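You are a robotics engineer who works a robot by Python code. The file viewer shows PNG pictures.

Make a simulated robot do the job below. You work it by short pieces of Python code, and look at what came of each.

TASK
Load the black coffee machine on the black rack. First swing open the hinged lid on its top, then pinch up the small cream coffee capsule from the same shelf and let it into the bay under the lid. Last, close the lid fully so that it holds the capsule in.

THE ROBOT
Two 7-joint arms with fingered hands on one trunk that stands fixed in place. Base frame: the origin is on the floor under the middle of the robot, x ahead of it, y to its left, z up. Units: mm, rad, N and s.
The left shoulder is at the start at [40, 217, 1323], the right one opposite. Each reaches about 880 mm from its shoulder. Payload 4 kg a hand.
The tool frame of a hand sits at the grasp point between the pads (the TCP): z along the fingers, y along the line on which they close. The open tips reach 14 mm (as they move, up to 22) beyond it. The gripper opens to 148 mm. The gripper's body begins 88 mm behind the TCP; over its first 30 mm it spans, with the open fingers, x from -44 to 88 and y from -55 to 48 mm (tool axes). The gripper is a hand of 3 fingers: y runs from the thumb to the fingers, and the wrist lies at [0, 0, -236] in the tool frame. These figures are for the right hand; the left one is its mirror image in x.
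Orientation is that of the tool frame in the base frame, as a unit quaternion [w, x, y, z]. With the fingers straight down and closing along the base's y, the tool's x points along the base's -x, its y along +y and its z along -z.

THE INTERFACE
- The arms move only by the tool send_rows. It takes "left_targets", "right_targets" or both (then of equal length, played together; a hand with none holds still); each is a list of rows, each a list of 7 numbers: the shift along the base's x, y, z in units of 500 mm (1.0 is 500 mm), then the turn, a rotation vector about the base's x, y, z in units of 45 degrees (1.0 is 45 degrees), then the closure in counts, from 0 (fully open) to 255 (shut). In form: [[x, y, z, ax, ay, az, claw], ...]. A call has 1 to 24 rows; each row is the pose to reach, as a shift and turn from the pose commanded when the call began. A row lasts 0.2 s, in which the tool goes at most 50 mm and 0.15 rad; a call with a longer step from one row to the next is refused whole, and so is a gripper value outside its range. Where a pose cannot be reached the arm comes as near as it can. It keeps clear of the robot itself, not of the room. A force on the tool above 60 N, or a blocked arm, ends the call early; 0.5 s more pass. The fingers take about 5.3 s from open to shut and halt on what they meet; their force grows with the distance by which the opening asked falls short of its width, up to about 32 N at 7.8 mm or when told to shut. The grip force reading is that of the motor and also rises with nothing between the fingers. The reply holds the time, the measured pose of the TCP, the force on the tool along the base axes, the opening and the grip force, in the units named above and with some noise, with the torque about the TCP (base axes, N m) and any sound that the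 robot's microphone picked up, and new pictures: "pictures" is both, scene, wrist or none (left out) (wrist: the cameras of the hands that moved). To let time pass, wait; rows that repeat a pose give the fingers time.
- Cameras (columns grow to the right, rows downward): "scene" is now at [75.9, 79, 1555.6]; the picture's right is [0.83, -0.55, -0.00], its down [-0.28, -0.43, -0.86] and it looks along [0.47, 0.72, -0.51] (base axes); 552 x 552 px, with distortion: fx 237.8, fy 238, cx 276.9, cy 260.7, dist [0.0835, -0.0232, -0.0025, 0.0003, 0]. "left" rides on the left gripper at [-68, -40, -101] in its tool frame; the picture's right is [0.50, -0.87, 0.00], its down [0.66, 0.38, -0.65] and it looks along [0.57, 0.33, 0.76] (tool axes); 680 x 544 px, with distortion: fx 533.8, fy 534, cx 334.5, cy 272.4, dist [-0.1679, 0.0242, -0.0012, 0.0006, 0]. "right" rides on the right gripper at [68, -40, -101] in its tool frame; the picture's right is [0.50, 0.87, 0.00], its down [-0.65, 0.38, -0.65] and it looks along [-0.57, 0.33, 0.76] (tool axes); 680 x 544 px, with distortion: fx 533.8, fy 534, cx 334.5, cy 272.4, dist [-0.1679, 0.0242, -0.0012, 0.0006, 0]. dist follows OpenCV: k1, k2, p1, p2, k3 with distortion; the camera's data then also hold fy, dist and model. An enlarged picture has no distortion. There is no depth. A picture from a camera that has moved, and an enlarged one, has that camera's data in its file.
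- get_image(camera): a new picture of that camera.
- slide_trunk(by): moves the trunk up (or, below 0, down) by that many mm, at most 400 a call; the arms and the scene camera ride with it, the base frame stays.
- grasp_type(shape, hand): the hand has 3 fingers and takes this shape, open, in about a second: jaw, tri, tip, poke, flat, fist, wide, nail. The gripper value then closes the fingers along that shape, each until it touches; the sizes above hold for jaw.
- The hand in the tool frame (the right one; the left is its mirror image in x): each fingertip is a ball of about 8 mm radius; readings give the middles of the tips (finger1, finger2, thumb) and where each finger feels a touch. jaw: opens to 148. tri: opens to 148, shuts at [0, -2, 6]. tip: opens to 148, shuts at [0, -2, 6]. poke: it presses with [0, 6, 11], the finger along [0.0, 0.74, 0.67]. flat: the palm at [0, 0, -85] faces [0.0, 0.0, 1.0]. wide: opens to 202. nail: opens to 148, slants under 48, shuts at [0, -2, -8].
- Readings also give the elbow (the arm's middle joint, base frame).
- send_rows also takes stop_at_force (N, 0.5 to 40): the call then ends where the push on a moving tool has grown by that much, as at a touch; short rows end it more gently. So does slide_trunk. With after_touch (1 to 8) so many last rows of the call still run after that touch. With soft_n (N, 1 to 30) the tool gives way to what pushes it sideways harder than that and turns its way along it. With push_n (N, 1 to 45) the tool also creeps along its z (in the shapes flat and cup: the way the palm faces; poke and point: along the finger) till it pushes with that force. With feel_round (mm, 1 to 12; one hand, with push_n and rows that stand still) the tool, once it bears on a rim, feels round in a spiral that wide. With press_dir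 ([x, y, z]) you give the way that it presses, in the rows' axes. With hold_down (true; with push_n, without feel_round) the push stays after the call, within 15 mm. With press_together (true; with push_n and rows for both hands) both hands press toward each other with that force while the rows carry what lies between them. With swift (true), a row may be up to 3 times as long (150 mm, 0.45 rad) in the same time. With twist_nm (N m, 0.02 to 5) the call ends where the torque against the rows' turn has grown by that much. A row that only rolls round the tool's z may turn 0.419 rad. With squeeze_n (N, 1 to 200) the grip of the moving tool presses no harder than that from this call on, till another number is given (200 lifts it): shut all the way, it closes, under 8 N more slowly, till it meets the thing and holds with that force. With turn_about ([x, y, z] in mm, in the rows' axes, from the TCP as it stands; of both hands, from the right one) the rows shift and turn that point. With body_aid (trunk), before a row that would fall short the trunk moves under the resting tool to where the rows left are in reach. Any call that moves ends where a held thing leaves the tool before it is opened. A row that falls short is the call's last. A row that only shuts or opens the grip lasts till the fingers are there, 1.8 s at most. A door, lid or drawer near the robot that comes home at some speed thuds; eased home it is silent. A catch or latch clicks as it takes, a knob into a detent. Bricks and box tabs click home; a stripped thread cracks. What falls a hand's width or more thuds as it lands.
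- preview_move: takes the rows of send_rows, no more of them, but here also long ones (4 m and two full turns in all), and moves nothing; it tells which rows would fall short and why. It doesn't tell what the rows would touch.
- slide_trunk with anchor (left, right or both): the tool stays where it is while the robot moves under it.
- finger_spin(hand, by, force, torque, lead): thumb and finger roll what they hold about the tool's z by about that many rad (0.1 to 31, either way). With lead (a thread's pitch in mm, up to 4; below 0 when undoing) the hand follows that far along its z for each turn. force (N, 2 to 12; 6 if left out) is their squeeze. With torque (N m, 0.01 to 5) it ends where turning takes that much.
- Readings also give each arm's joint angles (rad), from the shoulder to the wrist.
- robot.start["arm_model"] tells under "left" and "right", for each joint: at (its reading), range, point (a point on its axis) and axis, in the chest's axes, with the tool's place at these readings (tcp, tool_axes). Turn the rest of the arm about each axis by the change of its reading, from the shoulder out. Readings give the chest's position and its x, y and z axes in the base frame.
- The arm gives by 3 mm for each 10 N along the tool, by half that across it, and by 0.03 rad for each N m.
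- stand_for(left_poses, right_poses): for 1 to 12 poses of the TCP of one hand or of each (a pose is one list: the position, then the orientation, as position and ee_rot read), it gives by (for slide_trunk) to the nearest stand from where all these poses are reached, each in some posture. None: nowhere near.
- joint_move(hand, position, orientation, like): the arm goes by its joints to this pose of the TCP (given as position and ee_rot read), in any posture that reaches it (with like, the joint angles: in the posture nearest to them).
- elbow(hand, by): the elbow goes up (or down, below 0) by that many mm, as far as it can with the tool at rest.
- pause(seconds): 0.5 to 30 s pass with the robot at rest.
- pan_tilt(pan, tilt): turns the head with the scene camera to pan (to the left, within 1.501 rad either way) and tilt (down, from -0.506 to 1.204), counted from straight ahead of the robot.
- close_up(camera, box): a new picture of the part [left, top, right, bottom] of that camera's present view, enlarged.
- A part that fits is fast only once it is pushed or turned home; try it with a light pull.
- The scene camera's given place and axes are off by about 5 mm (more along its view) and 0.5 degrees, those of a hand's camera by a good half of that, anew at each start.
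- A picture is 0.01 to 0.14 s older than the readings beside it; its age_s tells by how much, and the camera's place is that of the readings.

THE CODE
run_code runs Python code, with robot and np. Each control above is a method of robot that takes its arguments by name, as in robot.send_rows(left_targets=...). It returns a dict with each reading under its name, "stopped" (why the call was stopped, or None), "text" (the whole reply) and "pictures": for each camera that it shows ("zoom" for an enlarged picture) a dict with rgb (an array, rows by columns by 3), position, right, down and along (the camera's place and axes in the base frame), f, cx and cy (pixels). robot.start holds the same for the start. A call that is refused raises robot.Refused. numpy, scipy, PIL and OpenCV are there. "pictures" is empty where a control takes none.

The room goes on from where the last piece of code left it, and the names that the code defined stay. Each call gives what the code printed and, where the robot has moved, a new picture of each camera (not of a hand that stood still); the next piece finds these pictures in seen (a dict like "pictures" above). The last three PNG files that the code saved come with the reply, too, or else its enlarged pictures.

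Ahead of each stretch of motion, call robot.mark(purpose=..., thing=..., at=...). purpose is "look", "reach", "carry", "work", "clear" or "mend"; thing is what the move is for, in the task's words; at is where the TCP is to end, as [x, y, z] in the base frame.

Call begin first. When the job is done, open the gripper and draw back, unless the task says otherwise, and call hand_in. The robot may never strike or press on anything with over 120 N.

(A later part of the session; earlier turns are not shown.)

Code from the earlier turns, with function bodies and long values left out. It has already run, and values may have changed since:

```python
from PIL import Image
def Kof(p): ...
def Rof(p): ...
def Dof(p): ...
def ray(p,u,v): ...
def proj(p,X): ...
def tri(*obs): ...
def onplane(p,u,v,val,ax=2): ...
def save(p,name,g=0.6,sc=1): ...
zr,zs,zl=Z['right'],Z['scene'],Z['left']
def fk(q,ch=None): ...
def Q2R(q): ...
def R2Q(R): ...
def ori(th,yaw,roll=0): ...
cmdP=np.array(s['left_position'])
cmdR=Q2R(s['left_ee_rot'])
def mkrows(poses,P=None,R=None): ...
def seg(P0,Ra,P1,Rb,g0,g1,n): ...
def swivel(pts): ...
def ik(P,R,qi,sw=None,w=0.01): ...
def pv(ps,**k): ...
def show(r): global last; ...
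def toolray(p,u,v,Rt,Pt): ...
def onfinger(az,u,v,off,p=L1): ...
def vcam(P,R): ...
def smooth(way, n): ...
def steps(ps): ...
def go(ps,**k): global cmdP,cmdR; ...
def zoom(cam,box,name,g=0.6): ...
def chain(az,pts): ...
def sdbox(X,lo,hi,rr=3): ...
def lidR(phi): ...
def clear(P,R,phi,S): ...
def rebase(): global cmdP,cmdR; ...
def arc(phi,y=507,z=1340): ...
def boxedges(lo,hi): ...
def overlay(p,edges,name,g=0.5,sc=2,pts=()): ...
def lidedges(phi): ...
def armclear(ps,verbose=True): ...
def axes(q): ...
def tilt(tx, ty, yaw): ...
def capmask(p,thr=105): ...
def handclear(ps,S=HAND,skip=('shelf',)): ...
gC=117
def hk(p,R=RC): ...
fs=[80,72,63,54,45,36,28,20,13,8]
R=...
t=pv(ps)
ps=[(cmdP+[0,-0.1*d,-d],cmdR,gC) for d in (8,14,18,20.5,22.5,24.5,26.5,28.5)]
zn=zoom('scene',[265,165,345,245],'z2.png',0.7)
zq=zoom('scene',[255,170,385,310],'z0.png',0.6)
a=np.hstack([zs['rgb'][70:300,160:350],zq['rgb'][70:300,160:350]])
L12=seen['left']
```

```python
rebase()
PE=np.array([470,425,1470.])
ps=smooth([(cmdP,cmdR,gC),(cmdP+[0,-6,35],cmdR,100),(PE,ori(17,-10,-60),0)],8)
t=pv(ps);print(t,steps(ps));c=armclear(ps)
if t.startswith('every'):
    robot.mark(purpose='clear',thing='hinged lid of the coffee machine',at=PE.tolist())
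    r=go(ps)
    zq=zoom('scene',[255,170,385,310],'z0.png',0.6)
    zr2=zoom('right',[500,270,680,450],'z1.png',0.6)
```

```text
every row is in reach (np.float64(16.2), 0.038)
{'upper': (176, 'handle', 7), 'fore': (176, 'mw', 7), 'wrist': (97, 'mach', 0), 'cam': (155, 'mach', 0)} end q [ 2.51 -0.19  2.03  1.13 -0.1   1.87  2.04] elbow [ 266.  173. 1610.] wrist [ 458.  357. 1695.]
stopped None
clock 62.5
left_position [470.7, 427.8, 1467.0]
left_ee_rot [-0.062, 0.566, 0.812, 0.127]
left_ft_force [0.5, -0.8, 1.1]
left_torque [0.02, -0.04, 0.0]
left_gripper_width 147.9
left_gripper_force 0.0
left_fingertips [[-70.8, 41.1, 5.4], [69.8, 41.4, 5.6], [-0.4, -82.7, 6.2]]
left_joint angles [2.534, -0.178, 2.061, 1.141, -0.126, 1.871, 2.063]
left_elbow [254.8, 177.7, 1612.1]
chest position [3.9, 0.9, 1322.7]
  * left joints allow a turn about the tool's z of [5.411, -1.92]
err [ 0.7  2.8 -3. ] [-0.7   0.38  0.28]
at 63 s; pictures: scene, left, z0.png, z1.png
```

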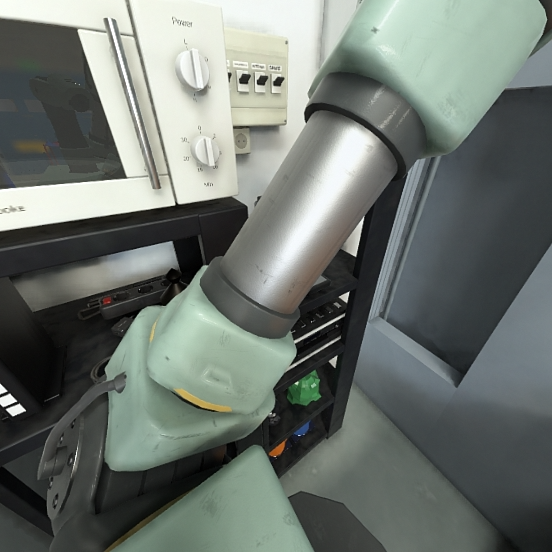

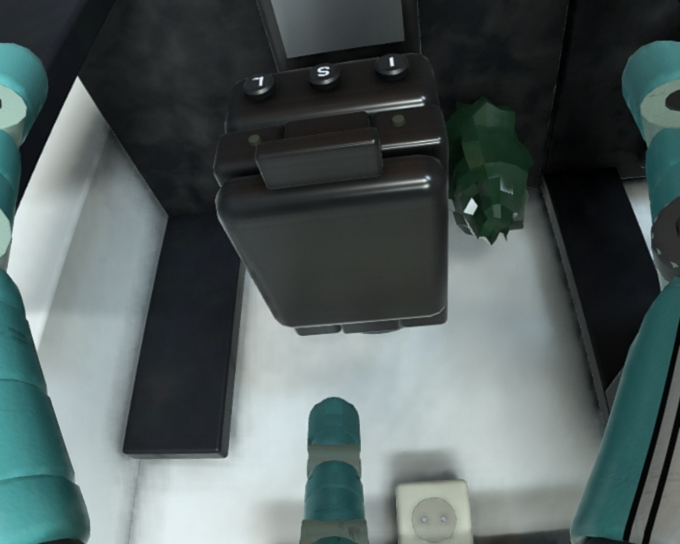

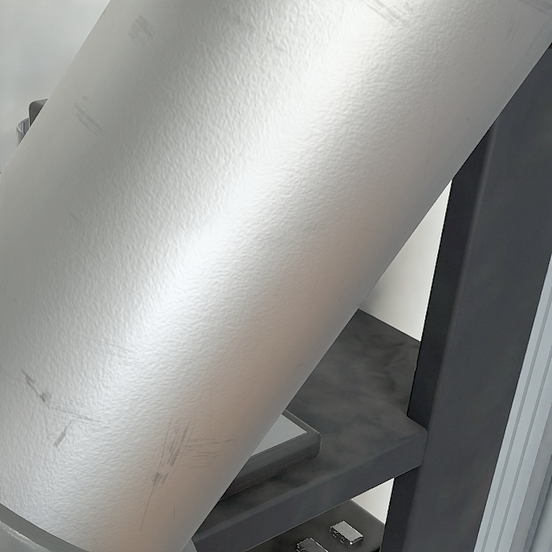

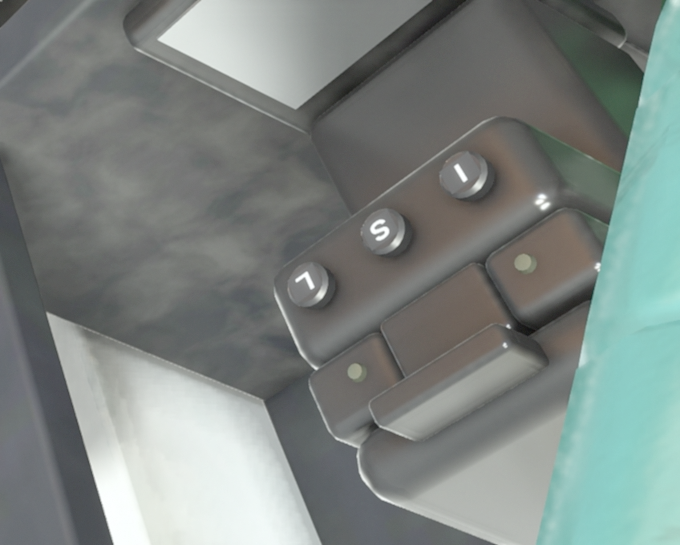

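Request:
hand_in()

```text
Handed in.
```

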